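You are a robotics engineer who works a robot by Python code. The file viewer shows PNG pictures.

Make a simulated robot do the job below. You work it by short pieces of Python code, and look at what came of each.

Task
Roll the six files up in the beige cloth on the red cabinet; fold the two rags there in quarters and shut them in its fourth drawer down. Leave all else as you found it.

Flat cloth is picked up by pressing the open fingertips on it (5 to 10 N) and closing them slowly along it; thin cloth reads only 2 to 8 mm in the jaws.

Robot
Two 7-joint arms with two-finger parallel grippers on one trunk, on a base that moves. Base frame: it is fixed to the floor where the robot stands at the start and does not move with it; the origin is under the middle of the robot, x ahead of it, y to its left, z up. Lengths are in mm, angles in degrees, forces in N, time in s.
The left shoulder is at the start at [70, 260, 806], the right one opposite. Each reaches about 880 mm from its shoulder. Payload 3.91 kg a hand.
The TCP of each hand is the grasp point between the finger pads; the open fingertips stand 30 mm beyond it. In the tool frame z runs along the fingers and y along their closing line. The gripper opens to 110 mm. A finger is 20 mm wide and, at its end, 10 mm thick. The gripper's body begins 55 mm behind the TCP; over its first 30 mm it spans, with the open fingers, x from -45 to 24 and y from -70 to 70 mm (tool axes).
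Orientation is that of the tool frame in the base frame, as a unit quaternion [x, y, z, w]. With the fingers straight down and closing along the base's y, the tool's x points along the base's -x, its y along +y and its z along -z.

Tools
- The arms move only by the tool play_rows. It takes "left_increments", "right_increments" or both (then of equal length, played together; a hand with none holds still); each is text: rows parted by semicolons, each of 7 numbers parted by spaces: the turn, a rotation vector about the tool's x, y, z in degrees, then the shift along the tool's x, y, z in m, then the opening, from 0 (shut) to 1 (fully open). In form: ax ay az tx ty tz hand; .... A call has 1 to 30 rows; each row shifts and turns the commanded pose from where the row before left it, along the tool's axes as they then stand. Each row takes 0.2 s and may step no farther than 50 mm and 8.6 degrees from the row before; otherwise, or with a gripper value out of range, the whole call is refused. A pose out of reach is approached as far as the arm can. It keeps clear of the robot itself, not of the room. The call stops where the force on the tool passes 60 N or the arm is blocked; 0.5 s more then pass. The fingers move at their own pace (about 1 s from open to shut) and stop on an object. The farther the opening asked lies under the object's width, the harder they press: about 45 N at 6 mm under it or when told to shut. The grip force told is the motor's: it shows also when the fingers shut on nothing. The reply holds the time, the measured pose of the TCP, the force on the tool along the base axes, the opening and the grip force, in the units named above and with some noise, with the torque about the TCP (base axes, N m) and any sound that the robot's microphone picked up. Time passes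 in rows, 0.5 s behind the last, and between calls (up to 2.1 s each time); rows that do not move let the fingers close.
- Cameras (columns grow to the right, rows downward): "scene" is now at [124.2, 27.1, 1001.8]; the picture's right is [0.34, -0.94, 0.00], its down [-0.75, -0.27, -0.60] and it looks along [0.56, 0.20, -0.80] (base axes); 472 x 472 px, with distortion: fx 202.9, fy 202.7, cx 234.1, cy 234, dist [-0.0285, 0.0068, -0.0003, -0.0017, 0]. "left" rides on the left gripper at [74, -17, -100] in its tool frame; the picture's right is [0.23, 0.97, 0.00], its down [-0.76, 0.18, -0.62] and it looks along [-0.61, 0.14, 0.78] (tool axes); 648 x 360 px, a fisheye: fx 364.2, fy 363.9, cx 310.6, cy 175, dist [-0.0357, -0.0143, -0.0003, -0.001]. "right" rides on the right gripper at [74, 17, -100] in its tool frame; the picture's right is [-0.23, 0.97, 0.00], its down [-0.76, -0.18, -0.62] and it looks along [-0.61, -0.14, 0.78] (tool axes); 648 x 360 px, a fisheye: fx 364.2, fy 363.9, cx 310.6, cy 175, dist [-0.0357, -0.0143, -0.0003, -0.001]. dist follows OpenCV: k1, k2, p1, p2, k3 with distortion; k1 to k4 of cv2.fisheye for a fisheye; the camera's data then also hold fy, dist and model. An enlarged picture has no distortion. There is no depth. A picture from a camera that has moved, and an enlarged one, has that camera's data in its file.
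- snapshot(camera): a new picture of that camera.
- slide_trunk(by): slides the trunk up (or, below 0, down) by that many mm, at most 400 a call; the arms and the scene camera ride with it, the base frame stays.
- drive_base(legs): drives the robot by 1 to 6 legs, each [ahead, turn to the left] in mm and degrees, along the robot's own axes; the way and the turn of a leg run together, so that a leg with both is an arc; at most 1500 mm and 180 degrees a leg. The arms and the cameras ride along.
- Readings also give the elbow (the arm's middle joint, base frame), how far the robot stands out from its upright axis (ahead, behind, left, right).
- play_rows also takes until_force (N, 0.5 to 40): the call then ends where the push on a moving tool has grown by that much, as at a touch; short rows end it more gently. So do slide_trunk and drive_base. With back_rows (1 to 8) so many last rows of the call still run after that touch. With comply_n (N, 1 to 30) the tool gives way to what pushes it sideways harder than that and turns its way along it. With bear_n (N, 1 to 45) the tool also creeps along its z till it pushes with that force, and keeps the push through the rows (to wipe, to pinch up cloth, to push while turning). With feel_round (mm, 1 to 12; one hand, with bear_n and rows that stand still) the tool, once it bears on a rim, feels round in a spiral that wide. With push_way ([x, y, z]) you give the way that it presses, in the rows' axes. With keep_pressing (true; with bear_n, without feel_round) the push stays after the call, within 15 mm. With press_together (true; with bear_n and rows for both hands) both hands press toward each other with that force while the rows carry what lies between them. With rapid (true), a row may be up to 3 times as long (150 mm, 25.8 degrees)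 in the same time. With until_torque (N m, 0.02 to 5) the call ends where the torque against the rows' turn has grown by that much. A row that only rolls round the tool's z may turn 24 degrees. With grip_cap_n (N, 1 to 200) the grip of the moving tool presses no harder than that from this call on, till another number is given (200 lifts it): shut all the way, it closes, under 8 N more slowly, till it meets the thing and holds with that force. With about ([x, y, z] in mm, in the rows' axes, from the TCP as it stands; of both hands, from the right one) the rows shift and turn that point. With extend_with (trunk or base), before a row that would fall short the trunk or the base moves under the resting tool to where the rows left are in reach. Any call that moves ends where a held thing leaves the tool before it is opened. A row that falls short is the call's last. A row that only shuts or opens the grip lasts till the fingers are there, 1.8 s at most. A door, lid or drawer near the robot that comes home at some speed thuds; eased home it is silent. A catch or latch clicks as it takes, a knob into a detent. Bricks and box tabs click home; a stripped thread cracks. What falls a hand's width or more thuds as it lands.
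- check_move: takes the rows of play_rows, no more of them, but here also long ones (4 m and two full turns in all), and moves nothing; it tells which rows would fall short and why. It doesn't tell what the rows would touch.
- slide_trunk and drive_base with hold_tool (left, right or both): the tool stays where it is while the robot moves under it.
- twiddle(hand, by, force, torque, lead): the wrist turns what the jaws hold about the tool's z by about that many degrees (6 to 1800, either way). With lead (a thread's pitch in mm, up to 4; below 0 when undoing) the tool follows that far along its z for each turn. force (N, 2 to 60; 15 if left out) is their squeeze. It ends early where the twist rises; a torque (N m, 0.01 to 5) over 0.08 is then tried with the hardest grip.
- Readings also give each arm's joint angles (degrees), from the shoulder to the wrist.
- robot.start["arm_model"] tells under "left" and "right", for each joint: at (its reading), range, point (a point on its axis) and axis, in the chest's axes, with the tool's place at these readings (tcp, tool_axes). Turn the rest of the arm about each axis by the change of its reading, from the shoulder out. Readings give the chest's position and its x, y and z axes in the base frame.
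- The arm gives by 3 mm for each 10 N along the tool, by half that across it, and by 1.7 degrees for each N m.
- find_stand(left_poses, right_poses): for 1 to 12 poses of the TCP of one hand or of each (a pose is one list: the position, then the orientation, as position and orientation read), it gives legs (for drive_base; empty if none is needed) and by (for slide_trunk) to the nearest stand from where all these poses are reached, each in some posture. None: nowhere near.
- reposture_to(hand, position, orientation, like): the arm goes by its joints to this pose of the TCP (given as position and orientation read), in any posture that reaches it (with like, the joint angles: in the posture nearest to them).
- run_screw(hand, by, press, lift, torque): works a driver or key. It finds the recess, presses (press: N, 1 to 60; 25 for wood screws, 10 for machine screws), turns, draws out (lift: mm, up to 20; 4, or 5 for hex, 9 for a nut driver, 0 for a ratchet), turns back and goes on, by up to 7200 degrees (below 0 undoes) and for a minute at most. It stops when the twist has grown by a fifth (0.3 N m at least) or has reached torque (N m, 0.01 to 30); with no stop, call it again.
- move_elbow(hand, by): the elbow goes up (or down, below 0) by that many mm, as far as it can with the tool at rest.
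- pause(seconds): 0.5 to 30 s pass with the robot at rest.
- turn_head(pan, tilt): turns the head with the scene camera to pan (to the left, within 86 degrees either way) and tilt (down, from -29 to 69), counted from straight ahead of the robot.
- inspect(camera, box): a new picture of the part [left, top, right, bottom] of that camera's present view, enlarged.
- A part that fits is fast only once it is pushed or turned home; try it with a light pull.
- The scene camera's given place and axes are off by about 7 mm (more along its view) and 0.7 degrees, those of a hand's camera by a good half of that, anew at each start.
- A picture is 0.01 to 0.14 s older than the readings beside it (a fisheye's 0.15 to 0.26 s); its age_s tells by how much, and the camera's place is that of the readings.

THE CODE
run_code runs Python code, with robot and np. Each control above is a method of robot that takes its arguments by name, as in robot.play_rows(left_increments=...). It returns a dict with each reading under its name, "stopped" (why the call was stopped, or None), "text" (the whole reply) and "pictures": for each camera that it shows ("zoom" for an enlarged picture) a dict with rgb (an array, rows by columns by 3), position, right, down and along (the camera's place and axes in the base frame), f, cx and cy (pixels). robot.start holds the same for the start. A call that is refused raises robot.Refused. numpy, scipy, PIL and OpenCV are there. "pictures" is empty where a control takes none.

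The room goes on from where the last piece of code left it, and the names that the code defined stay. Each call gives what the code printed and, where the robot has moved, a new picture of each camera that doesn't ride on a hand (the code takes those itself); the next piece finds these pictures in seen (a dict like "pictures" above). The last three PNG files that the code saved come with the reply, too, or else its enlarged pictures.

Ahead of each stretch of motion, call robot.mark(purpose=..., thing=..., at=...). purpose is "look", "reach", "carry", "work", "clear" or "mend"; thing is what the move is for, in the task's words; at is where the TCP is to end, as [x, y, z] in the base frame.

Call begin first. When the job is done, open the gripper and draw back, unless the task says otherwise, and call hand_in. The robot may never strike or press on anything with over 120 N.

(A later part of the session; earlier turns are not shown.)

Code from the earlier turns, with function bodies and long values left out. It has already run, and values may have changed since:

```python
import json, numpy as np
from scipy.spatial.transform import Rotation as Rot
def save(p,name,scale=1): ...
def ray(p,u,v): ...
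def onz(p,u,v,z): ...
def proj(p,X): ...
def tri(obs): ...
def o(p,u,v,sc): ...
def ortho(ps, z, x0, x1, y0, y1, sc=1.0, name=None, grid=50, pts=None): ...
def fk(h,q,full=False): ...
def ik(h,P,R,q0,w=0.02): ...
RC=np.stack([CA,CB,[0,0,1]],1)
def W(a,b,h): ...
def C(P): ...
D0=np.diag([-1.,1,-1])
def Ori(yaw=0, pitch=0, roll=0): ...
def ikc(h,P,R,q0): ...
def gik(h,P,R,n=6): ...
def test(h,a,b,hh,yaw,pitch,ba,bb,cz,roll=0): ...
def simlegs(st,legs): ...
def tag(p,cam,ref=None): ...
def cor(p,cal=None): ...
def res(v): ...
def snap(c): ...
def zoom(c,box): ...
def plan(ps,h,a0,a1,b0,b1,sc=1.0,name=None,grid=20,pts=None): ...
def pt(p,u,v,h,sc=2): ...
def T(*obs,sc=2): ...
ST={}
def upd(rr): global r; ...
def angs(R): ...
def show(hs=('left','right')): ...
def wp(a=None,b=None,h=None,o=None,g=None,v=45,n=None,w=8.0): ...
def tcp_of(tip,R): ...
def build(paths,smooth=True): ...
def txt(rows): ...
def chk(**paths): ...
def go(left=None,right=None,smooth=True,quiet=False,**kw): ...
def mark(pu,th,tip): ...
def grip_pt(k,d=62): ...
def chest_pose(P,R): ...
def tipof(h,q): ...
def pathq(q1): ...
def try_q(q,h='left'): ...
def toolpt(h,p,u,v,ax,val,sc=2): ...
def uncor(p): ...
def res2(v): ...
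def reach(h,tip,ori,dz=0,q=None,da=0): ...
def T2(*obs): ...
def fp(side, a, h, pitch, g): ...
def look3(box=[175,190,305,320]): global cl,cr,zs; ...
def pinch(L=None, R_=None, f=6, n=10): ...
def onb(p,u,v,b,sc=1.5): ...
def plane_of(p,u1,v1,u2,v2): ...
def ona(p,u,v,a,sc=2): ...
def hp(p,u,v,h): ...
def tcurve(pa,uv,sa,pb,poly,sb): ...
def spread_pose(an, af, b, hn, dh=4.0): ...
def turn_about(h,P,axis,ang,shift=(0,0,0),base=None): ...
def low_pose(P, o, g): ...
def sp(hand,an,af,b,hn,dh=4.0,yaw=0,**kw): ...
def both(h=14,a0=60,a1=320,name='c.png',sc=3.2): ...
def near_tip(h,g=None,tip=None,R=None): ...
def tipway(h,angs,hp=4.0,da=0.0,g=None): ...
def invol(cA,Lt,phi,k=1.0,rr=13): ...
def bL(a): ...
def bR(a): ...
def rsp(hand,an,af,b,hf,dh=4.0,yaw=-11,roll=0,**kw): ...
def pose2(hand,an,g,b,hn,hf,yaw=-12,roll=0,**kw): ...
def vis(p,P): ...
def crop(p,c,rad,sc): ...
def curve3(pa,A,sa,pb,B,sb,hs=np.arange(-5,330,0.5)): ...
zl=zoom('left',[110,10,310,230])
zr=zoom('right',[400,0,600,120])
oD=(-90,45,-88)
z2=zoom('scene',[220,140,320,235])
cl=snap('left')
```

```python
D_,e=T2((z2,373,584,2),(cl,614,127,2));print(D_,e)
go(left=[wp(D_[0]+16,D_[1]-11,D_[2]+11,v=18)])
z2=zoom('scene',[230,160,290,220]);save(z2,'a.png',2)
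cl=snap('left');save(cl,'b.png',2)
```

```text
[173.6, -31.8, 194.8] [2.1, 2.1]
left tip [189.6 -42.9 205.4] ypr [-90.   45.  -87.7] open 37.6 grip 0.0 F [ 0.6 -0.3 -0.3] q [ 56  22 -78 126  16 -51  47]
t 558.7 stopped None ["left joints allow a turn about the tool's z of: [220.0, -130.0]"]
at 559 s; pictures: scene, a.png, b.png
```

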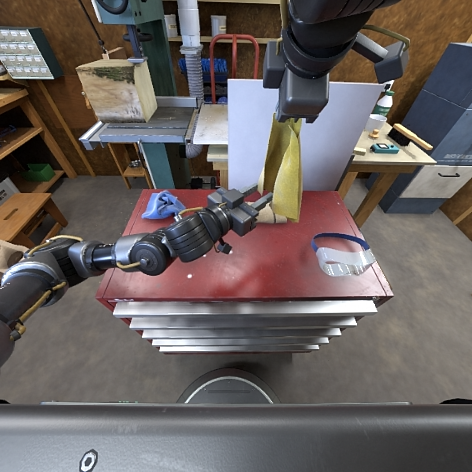

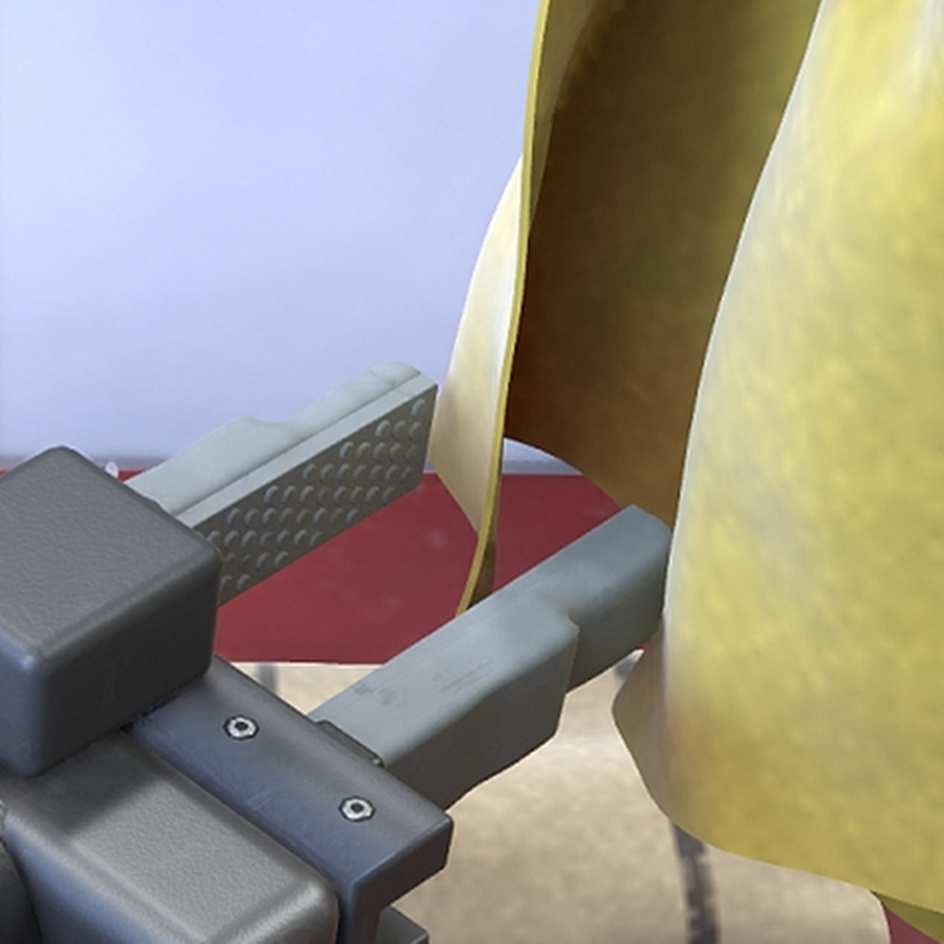

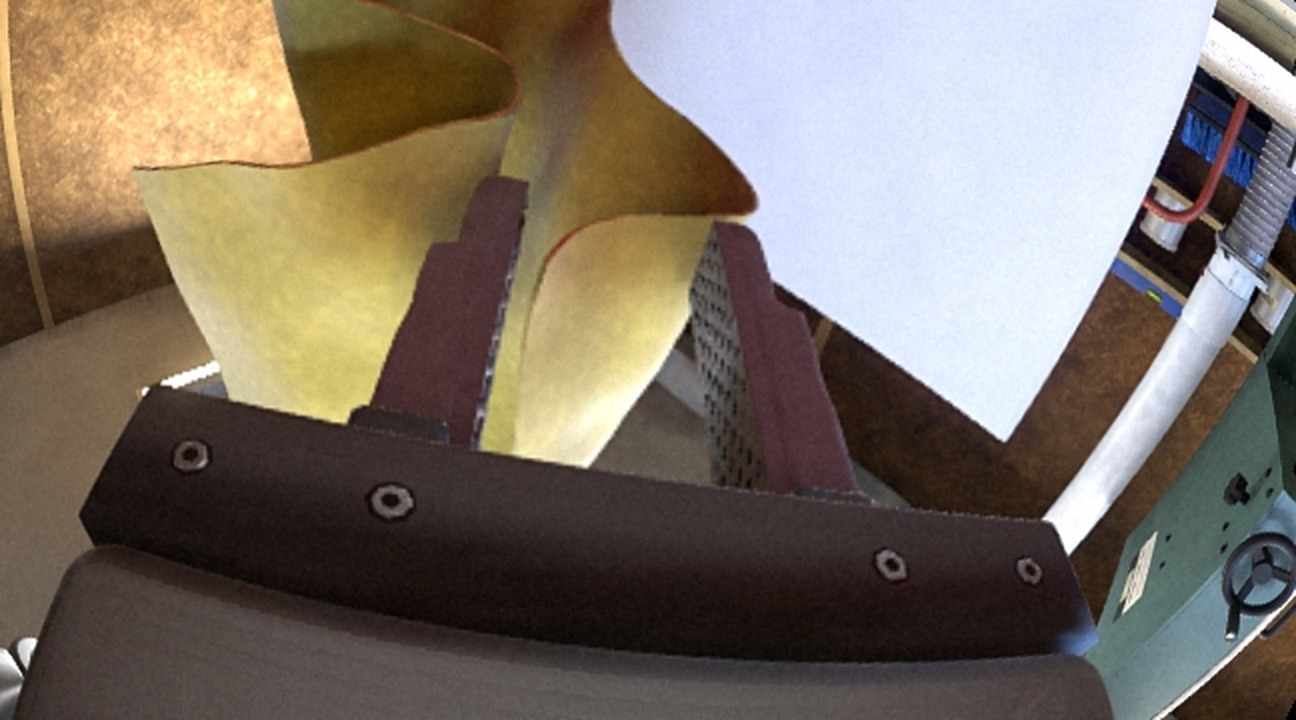

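```python
go(left=[wp(187,-45,205.5,g=0,n=5),wp(n=2)])
z2=zoom('scene',[230,160,290,220]);save(z2,'a.png',2)
cl=snap('left');save(cl,'b.png',2)
```

```text
left tip [187.  -44.8 205. ] ypr [-89.8  45.1 -87.7] open 1.8 grip 44.5 F [ 0.6  0.1 -0.2] q [ 56  22 -78 126  17 -52  46]
t 562.3 stopped None ["left joints allow a turn about the tool's z of: [220.0, -130.0]"]
at 563 s; pictures: scene, a.png, b.png
```

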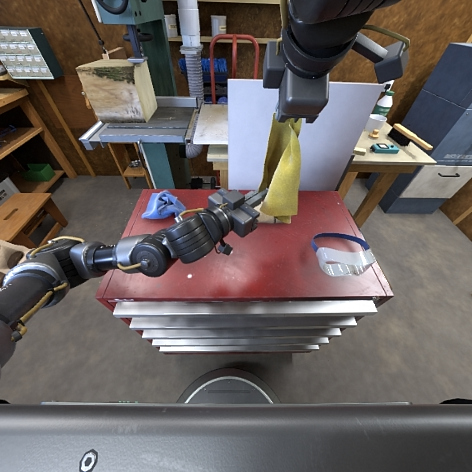

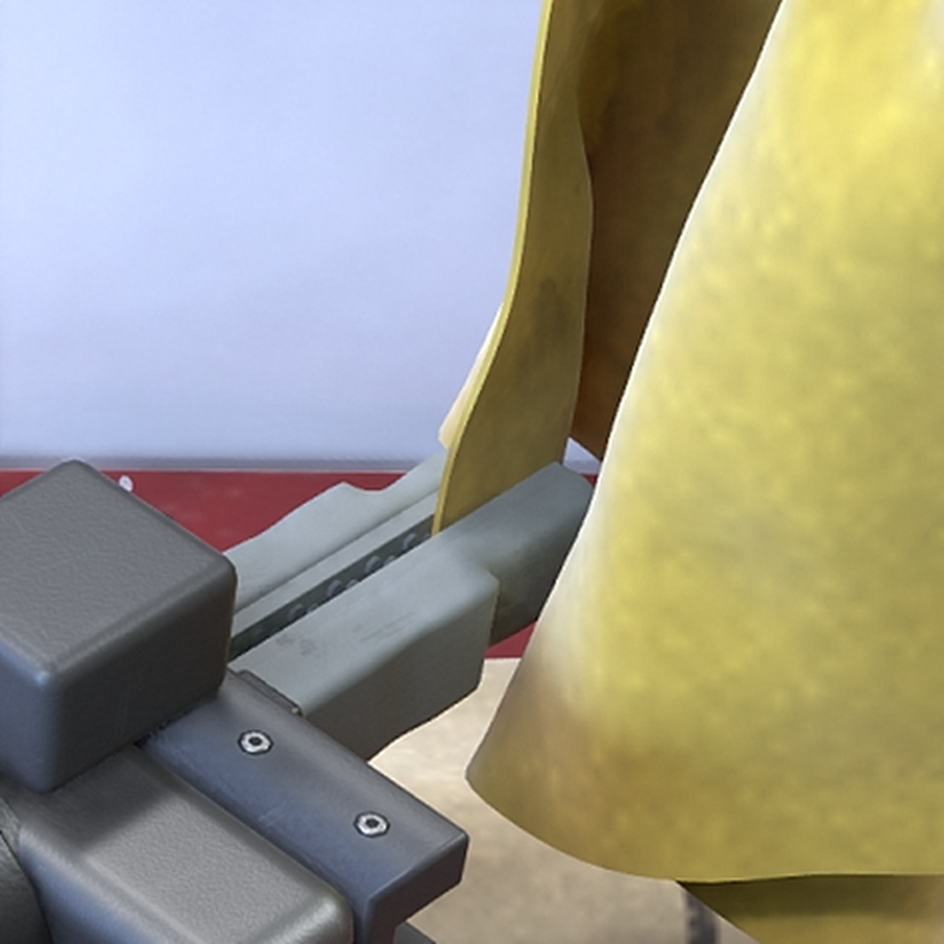

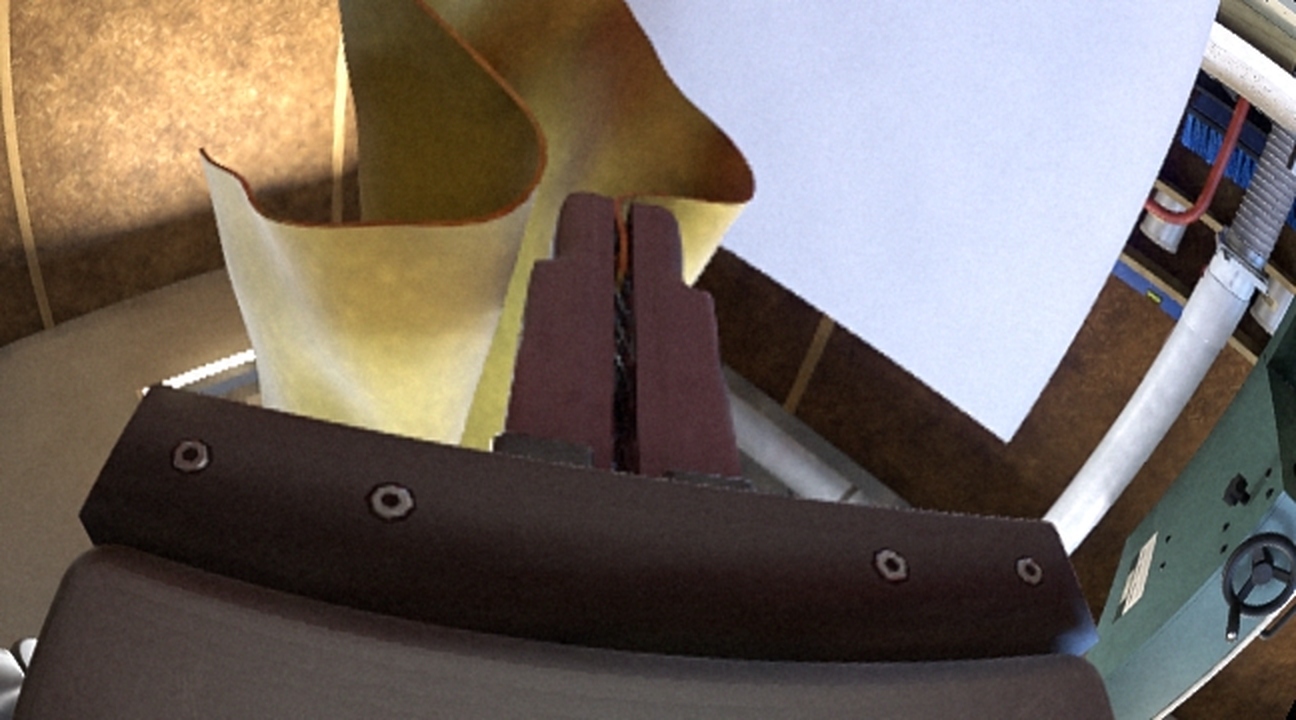

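```python
PL=[wp(180,40,240,o=(-90,45,-68),v=35),wp(175,72,305,o=(-90,42,-42),v=35),wp(175,70,365,o=(-90,42,-20),v=35),wp(178,55,385,o=(-90,45,-10),v=35),wp(n=3),wp(n=3)]
PR=[wp(168,-85,360,o=(90,42,20),v=35),wp(162,-100,300,o=(90,35,45),v=35),wp(150,-60,250,o=(90,30,70),v=35),wp(140,-20,228,o=(90,28,85),v=35),wp(g=38,n=3),wp(115,-75,205,n=3)]
chk(left=PL,right=PR)
```

```text
{'left': 19, 'right': 19}
every row is in reach
at 563 s; pictures: scene
```

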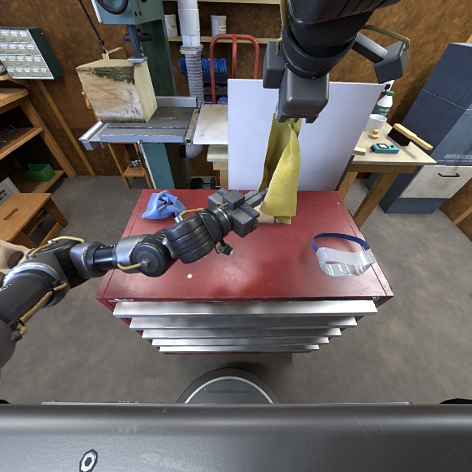

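```python
mark('work','yellow rag',(178,55,385))
go(left=PL,right=PR)
z2=zoom('scene',[180,100,320,260]);save(z2,'a.png',2)
cr=snap('right');save(cr,'b.png',2)
```

```text
left tip [177.9  54.9 384.8] ypr [-90.   45.  -10.2] open 1.8 grip 44.8 F [ 0.1 -0.4  0.3] q [ 146    9 -101  112  -70    5  110]
right tip [115.  -75.6 204.7] ypr [90.2 28.2 84.9] open 37.6 grip 0.0 F [-1.4  1.   0.7] q [  78   65 -102  140   11  -13   68]
t 569.2 stopped None ["left joints allow a turn about the tool's z of: [290.0, -60.0]", "right joints allow a turn about the tool's z of: [100.0, -240.0]"]
at 570 s; pictures: scene, a.png, b.png
```

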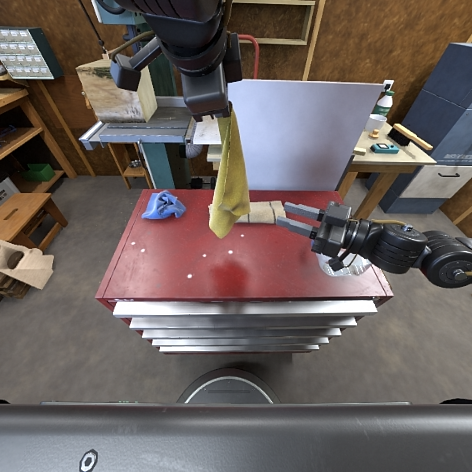

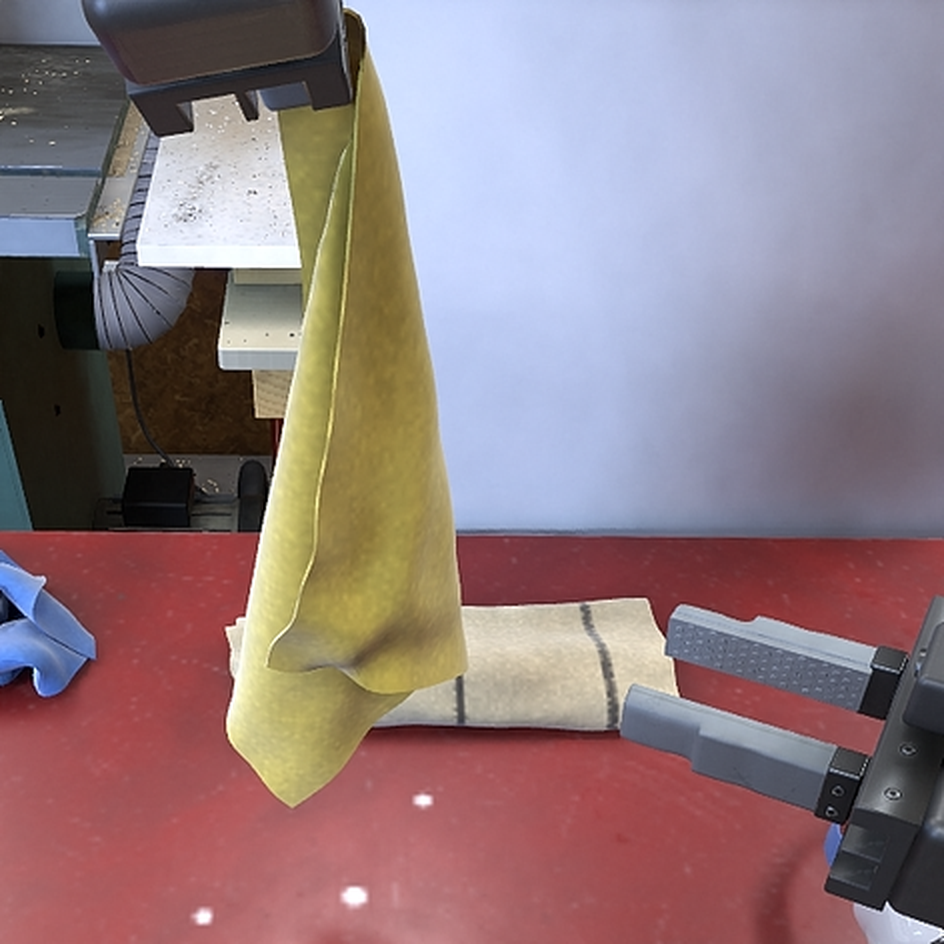

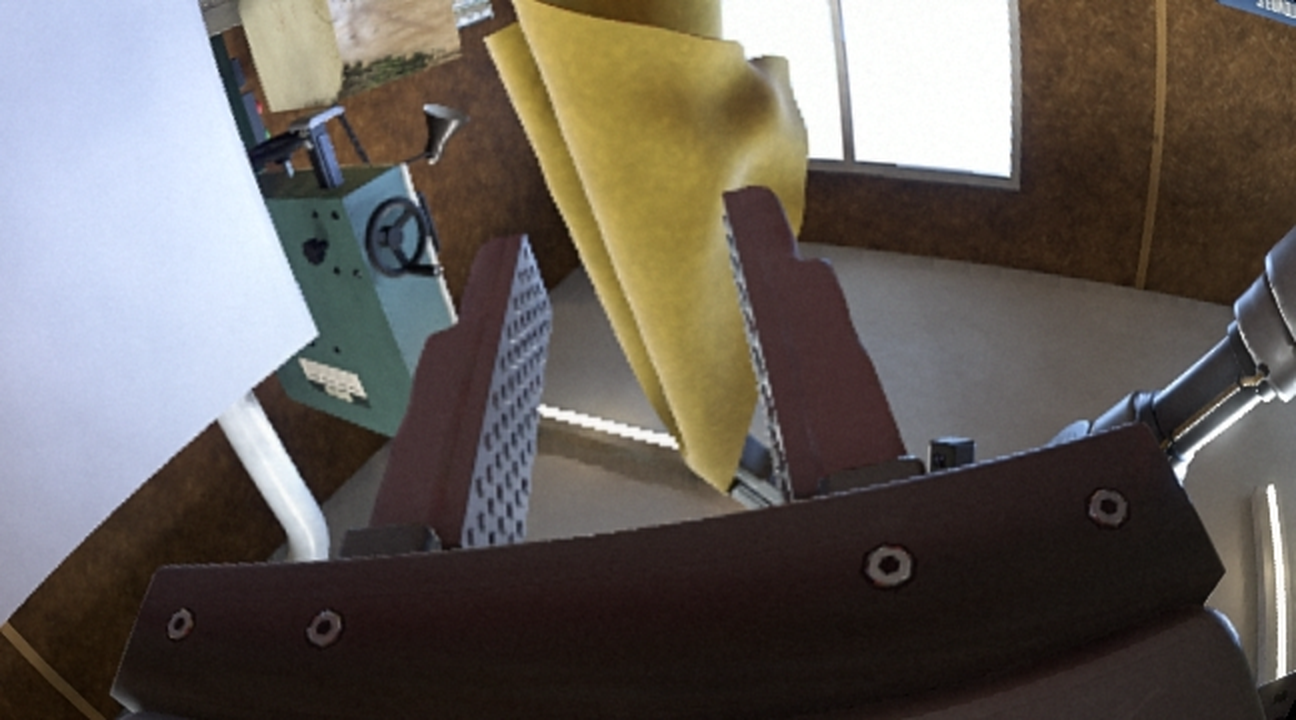

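```python
z2=zoom('scene',[195,180,265,250]);save(z2,'a.png',2)
zr=zoom('right',[220,0,440,160]);save(zr,'b.png',1.5)
cl=snap('left');save(cl,'c.png',2)
```

```text
at 572 s; pictures: a.png, b.png, c.png
```

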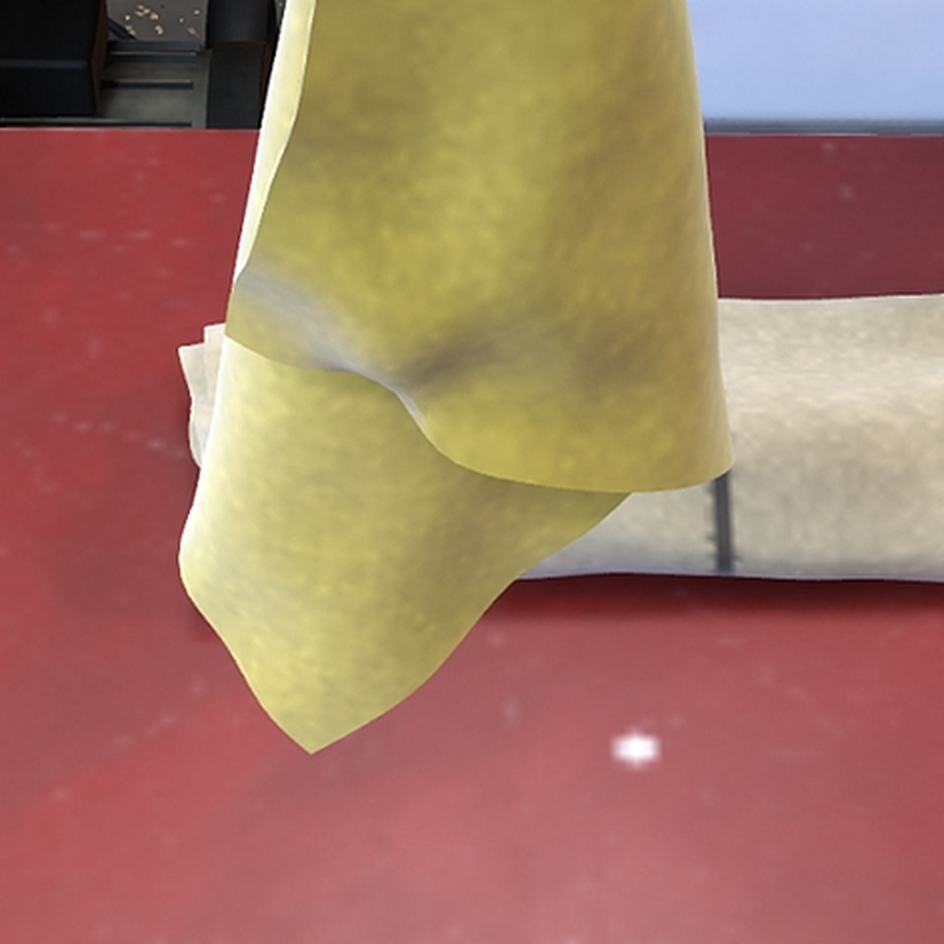

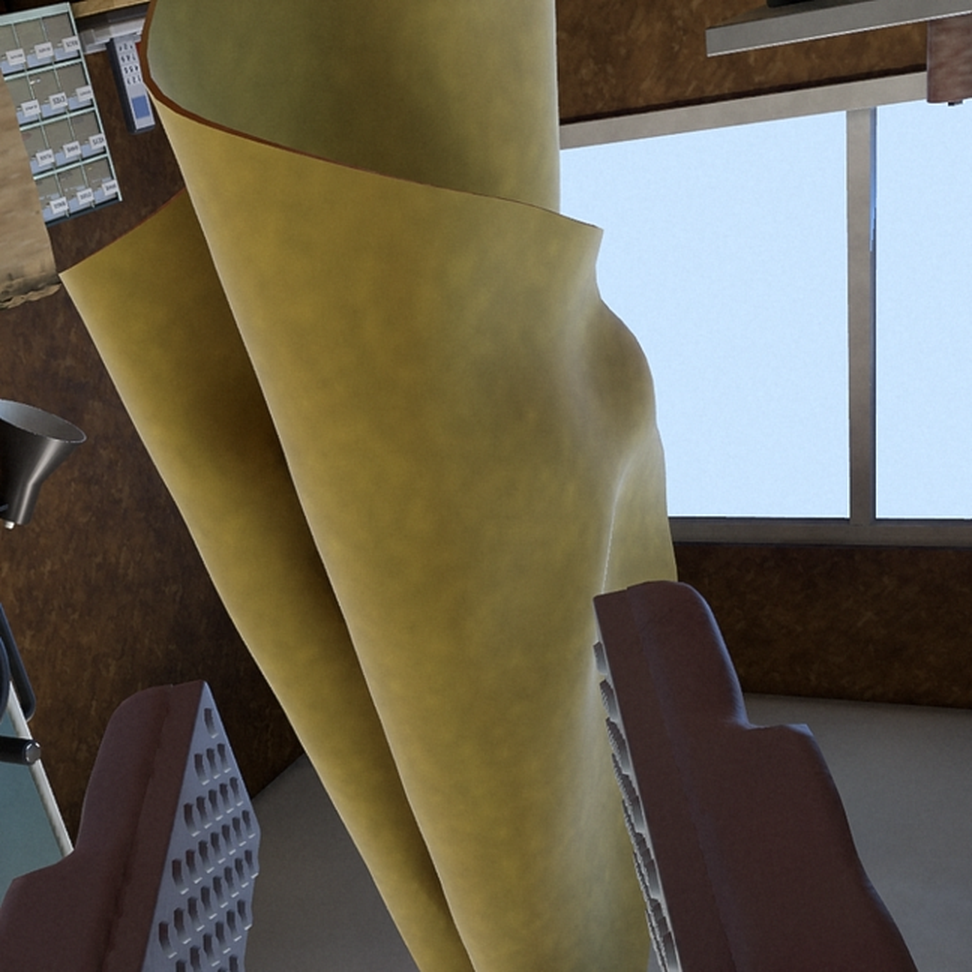

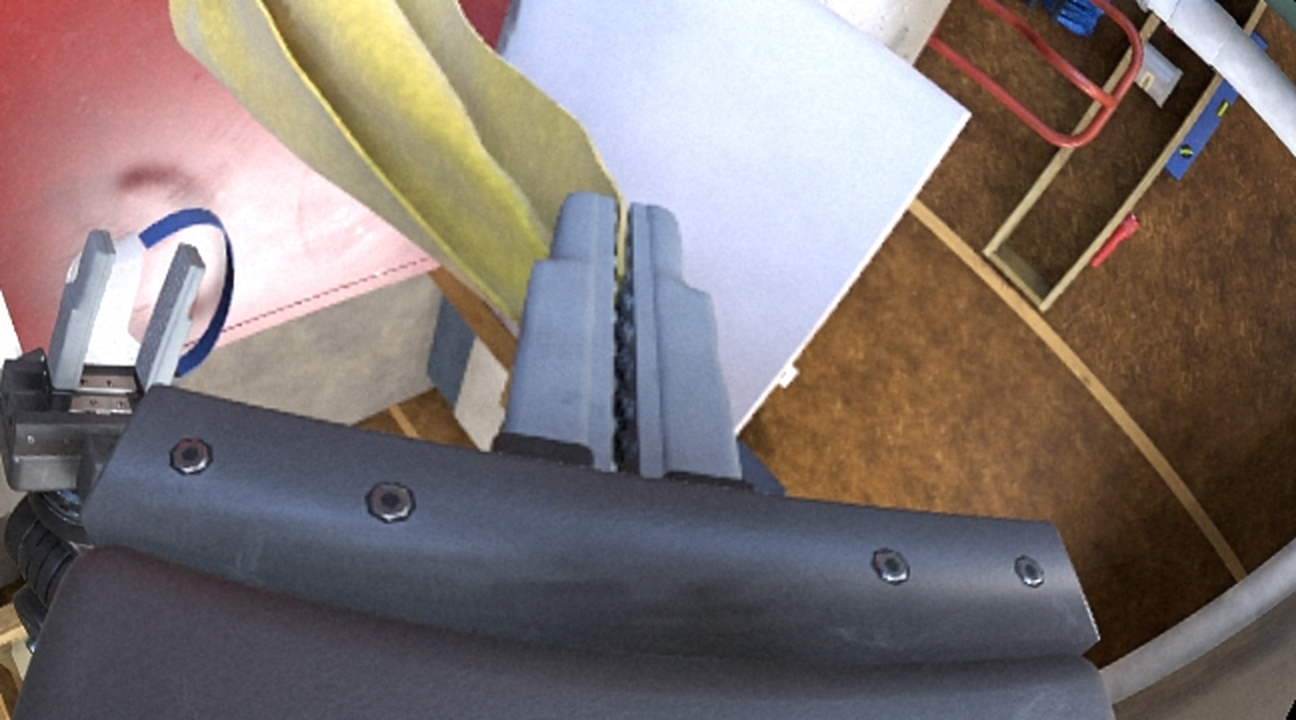

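```python
PL=[wp(176,65,386,o=(-180,42,-28),w=7),wp(170,75,388,o=(90,18,-55),w=7)]
chk(left=PL)
print([pt(zr,60,274,h,1.5).round(0) for h in (170,180,190)])
```

```text
{'left': 24}
every row is in reach
[array([206., -10., 170.]), array([260.,  48., 180.]), array([315., 107., 190.])]
at 575 s; pictures: scene
```

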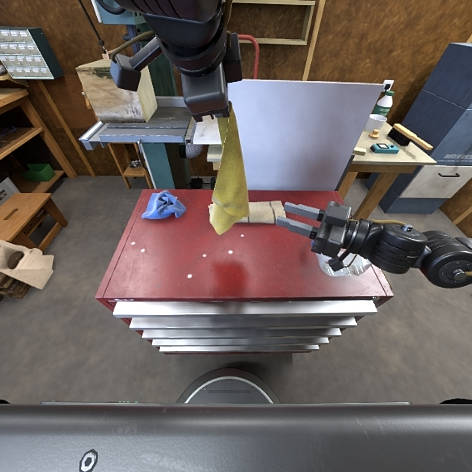

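```python
go(left=PL)
z2=zoom('scene',[170,100,310,260])
z2=zoom('scene',[170,100,310,260]);save(z2,'a.png',2)
cr=snap('right');save(cr,'b.png',2)
```

```text
left tip [170.5  75.6 388.1] ypr [ 90.1  17.9 -55. ] open 1.8 grip 44.8 F [ 0.2 -0.5 -0.4] q [ 131   40 -103  114  -30   17  -72]
t 579.9 stopped None ["left joints allow a turn about the tool's z of: [100.0, -250.0]"]
at 580 s; pictures: scene, a.png, b.png
```

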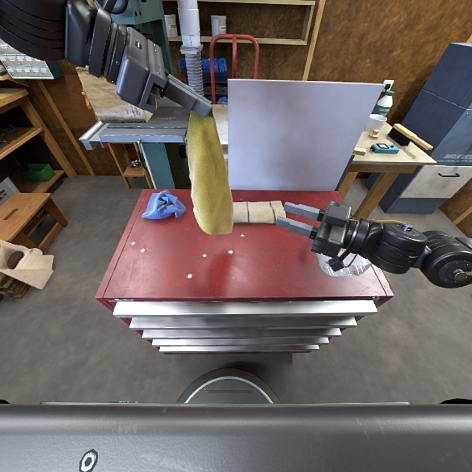

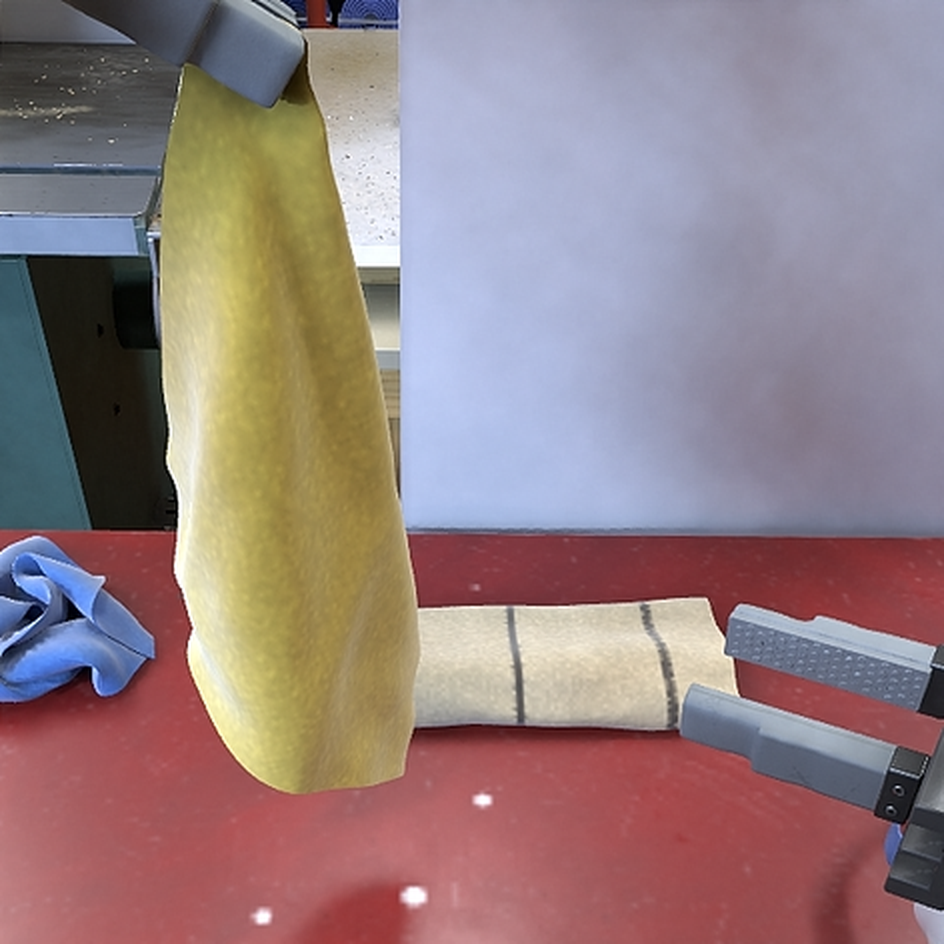

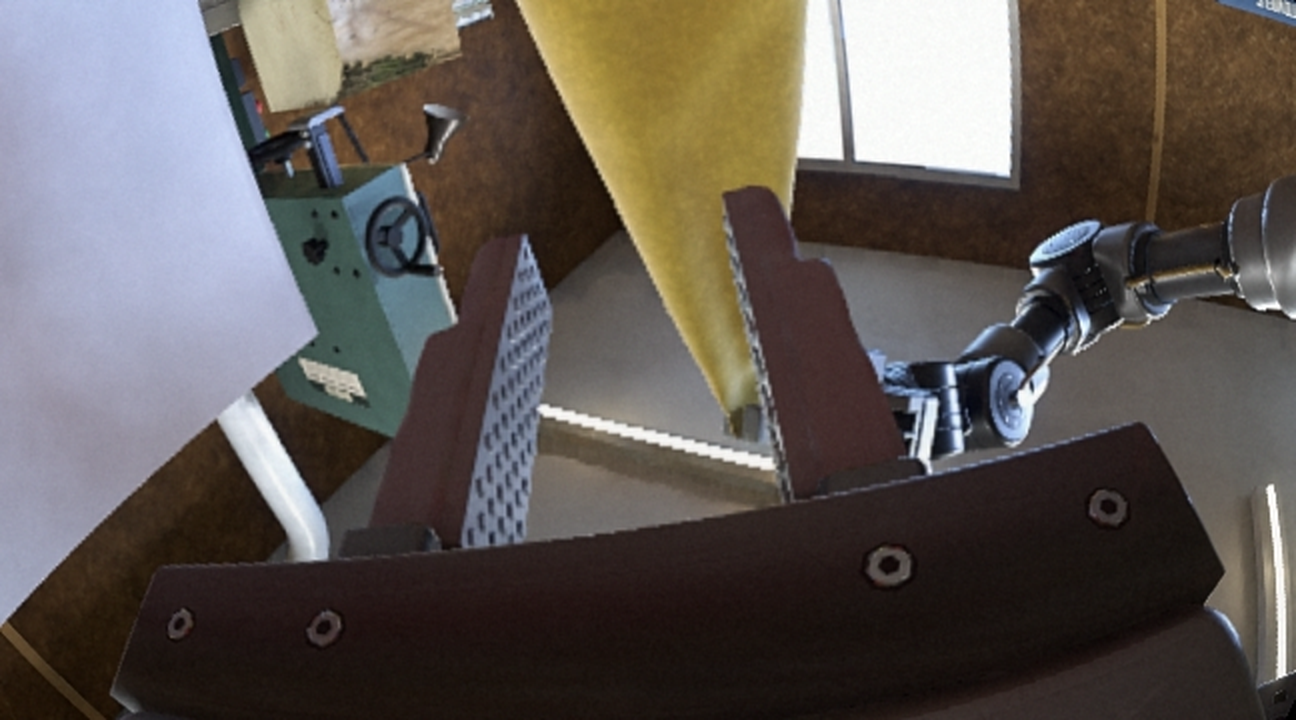

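```python
z2=zoom('scene',[170,150,260,250]);save(z2,'a.png',2)
zr=zoom('right',[200,0,460,120]);save(zr,'b.png',1.5)
cl=snap('left');save(cl,'c.png',2)
```

```text
at 583 s; pictures: a.png, b.png, c.png
```

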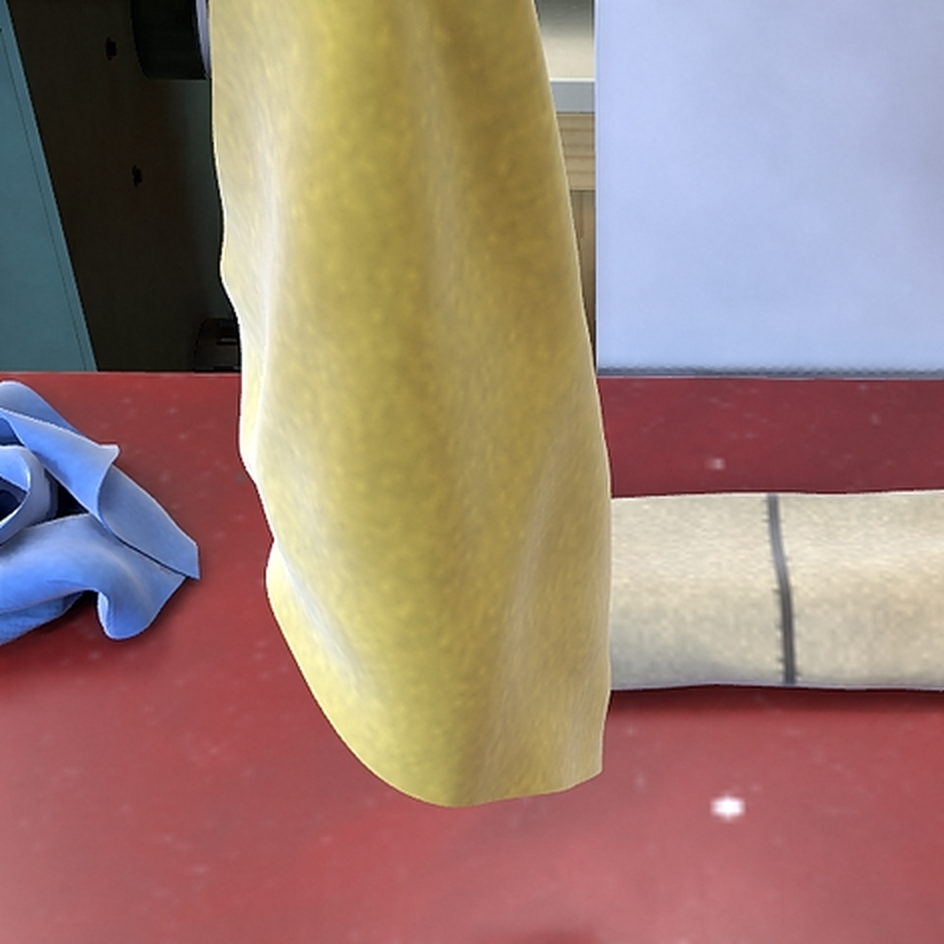

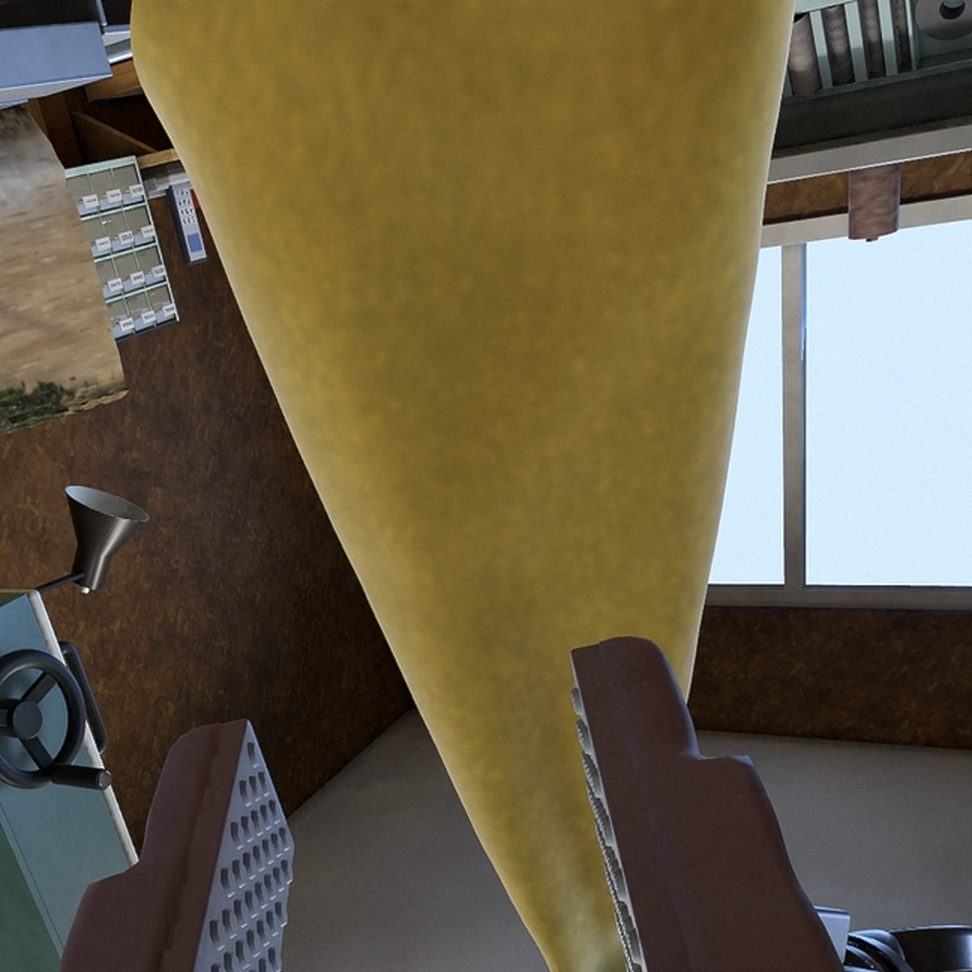

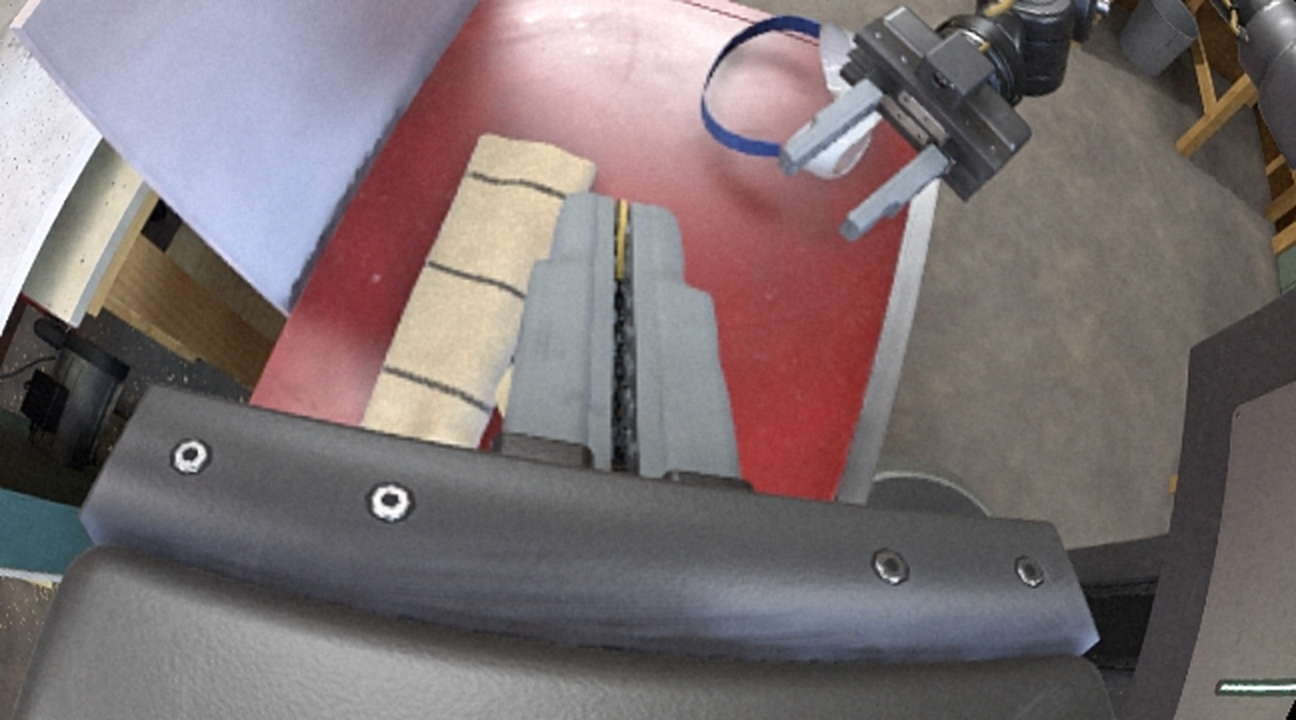

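```python
Rz=lambda d:Rot.from_euler('z',d,degrees=True).as_matrix()
R0_=ST['left']['R'].copy()
PL=[wp(185,80,388,o=Rz(50)@R0_,w=6),wp(205,80,388,o=Rz(100)@R0_,w=6)]
chk(left=PL)
go(left=PL)
z2=zoom('scene',[160,100,300,260])
z2=zoom('scene',[160,100,300,260]);save(z2,'a.png',2)
cr=snap('right');save(cr,'b.png',2)
```

```text
{'left': 18}
every row is in reach
left tip [204.4  79.3 387.7] ypr [-146.5   47.1   36.8] open 1.8 grip 44.9 F [-0.3 -0.6  0. ] q [ 155  -16 -121   97  -78   16   23]
t 587.7 stopped None ["left joints allow a turn about the tool's z of: [0.0, -150.0]"]
at 588 s; pictures: scene, a.png, b.png
```

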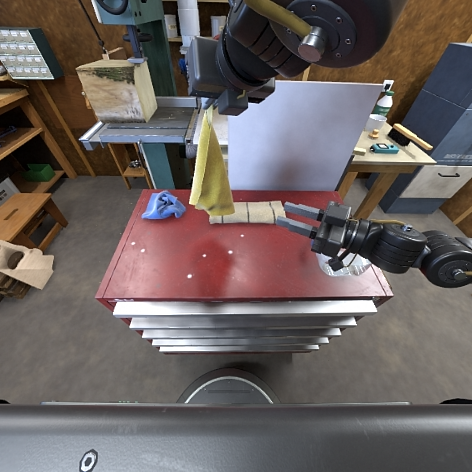

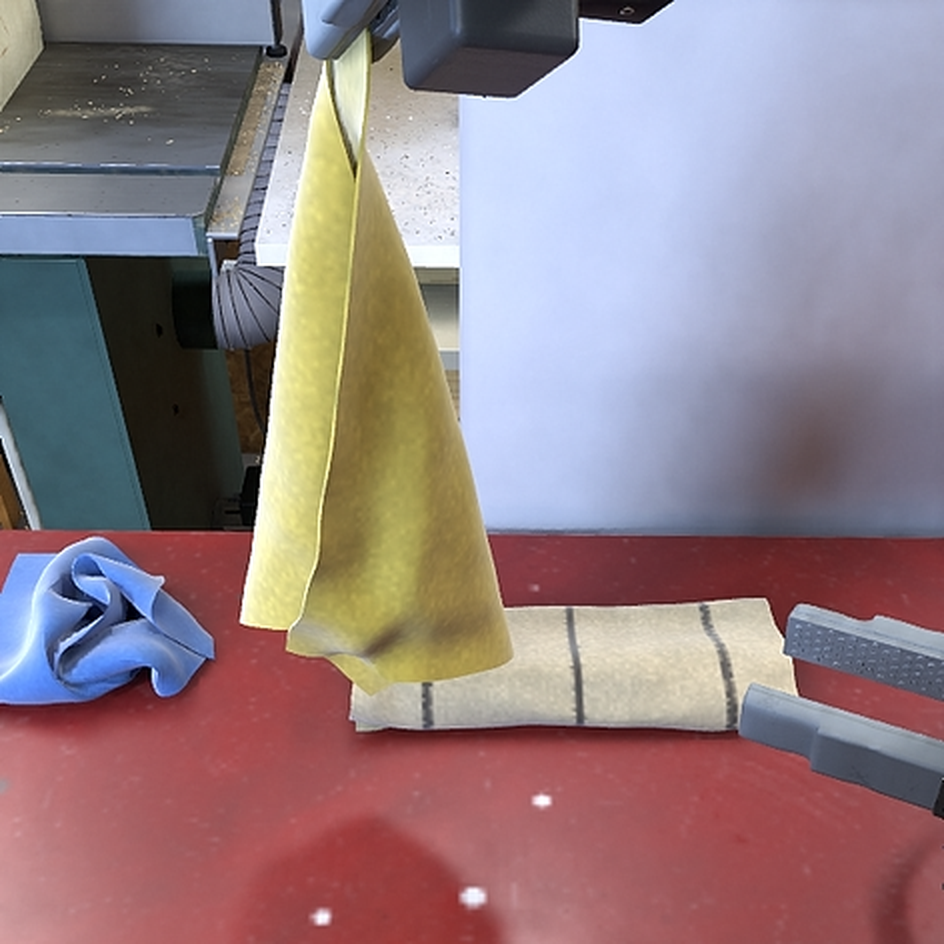

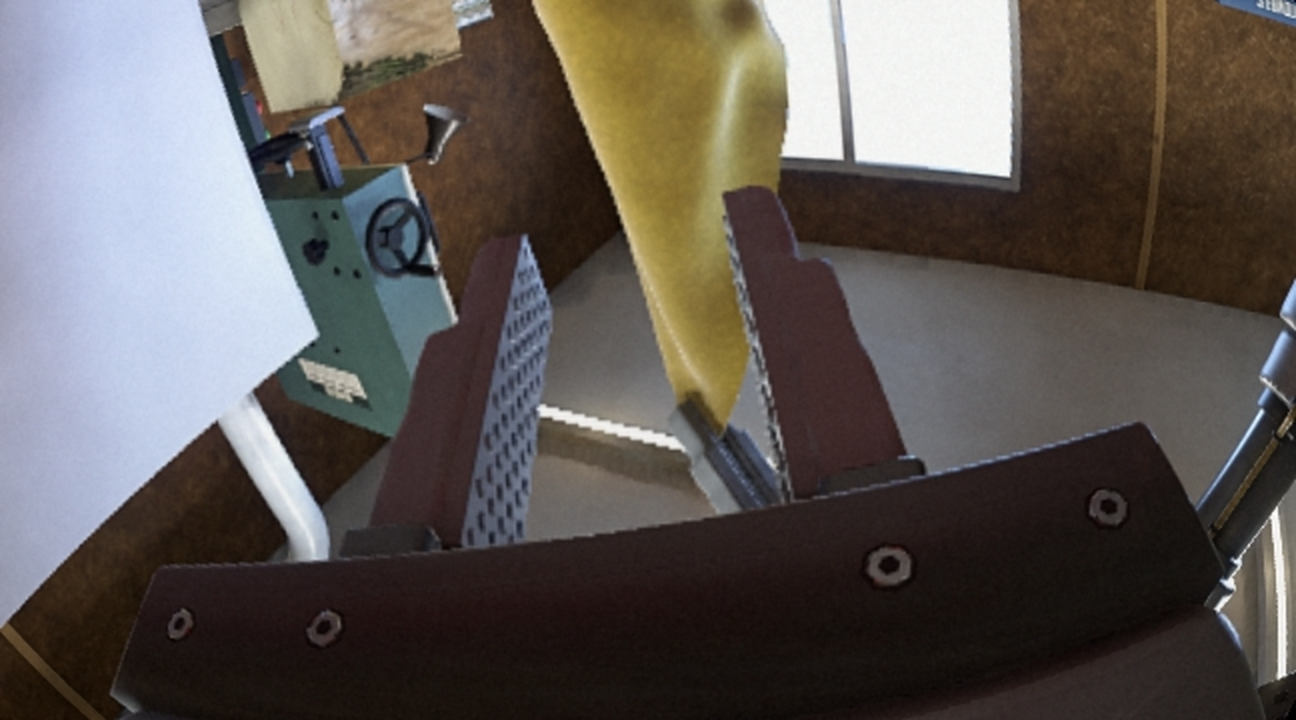

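```python
am=robot.start['arm_model']['left']
print({k:(v if not isinstance(v,list) else [(j['range']) for j in v] if isinstance(v[0],dict) else '') for k,v in am.items()})
for tip,o_ in [((190,110,340),(-40,15,10)),((190,110,340),(-40,20,0)),((190,110,340),(-30,10,0)),((190,140,340),(-60,5,20)),((190,110,360),(-35,25,10))]:
    print(tip,o_);chk(left=[wp(*tip,o=o_)])
```

```text
{'at': '', 'range': '', 'point': '', 'axis': '', 'slides': '', 'tcp': '', 'tool_axes': ''}
(190, 110, 340) (-40, 15, 10)
{'left': 16}
left hand would fall short: row 1, 2, 3, 4, 5, 6, 7, 8, 9, 10, 11, 12, 13, 14, 15, 16 (row 1: the arm would meet the robot's body; short by 2.0 mm and 7.0 degrees; another posture of the arm reaches the last pose; with extend_with the robot looks for a place from which the rows are in reach)
(190, 110, 340) (-40, 20, 0)
{'left': 17}
left hand would fall short: row 2, 3, 4, 5, 6, 7, 8, 9, 10, 11, 12, 13, 14, 15, 16, 17 (row 2: the arm would meet the robot's body; short by 1.0 mm and 3.0 degrees; another posture of the arm reaches the last pose; with extend_with the robot looks for a place from which the rows are in reach)
(190, 110, 340) (-30, 10, 0)
{'left': 18}
left hand would fall short: row 1, 2, 3, 4, 5, 6, 7, 8, 9, 10, 11, 12, 13, 14, 15, 16, 17, 18 (row 1: the arm would meet the robot's body; short by 2.0 mm and 7.0 degrees; another posture of the arm reaches the last pose; with extend_with the robot looks for a place from which the rows are in reach)
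(190, 140, 340) (-60, 5, 20)
{'left': 13}
left hand would fall short: row 1, 2, 3, 4, 5, 6, 7, 8, 9, 10, 11, 12, 13 (row 1: the arm would meet the robot's body; short by 4.0 mm and 7.0 degrees; another posture of the arm reaches the last pose; with extend_with the robot looks for a place from which the rows are in reach)
(190, 110, 360) (-35, 25, 10)
{'left': 17}
left hand would fall short: row 3, 4, 5, 6, 7, 8, 9, 10, 11, 12, 13, 14, 15, 16, 17 (row 3: the arm would meet the robot's body; short by 2.0 mm and 8.0 degrees; another posture of the arm reaches the last pose; with extend_with the robot looks for a place from which the rows are in reach)
at 590 s; pictures: scene
```

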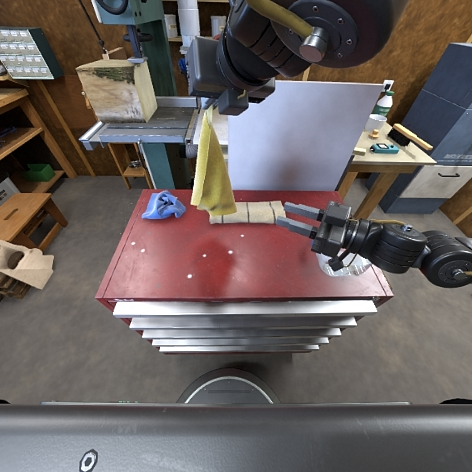

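```python
print(am['range'])
for tip,o_ in [((210,110,335),(-35,22,0)),((230,110,335),(-30,25,0)),((190,110,335),(-35,15,0)),((230,110,335),(-20,25,0)),((250,110,350),(-25,25,0))]:
    print(tip,o_);chk(left=[wp(210,95,360,o=(-120,42,15)),wp(*tip,o=o_)])
```

```text
[[-66.0, 170.0], [-23.0, 147.0], [-147.0, 147.0], [2.0, 144.0], [-84.0, 84.0], [-115.0, 115.0], [-172.0, 172.0]]
(210, 110, 335) (-35, 22, 0)
{'left': 18}
every row is in reach
(230, 110, 335) (-30, 25, 0)
{'left': 19}
every row is in reach
(190, 110, 335) (-35, 15, 0)
{'left': 19}
every row is in reach
(230, 110, 335) (-20, 25, 0)
{'left': 20}
every row is in reach
(250, 110, 350) (-25, 25, 0)
{'left': 20}
every row is in reach
at 590 s; pictures: scene
```

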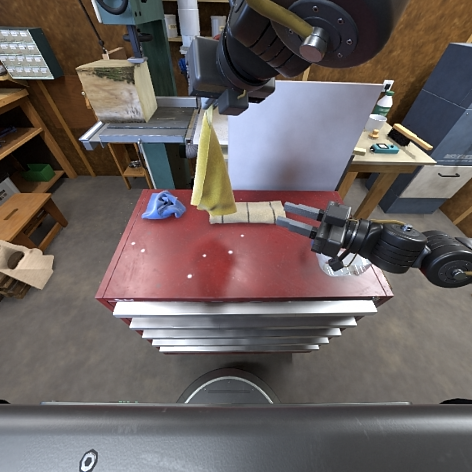

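```python
def OH(head,tilt,spin=0):
    # fingers with heading (deg, + left), tilt from straight down; spin 0 = camera on the upper side
    return RC@Rz(head)@Rot.from_euler('y',-tilt,degrees=True).as_matrix()@Rz(180+spin)@D0
print(np.degrees(Rot.from_matrix(OH(32,57).T@ST['left']['R']).as_rotvec()))
for tip,o_ in [((215,130,420),OH(25,95,10)),((215,130,410),OH(15,100,-10)),((230,150,410),OH(25,100,-20))]:
    print(tip);chk(left=[wp(*tip,o=o_)])
```

```text
[-2.4  0.2 13.6]
(215, 130, 420)
{'left': 6}
left hand would fall short: row 3, 4, 5, 6 (row 3: the arm would meet the robot's body; short by 8.0 mm and 7.0 degrees; the last pose is in reach with the trunk moved by -150.0 mm; with extend_with the robot looks for a place from which the rows are in reach)
(215, 130, 410)
{'left': 6}
left hand would fall short: row 3, 4, 5, 6 (row 3: the arm would meet the robot's body; short by 9.0 mm and 8.0 degrees; the last pose is in reach with the trunk moved by -150.0 mm; with extend_with the robot looks for a place from which the rows are in reach)
(230, 150, 410)
{'left': 6}
left hand would fall short: row 1, 2, 3, 4, 5, 6 (row 1: the arm would meet the robot's body; short by 11.0 mm and 7.0 degrees; the last pose is in reach with the trunk moved by -150.0 mm; with extend_with the robot looks for a place from which the rows are in reach)
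at 590 s; pictures: scene
```

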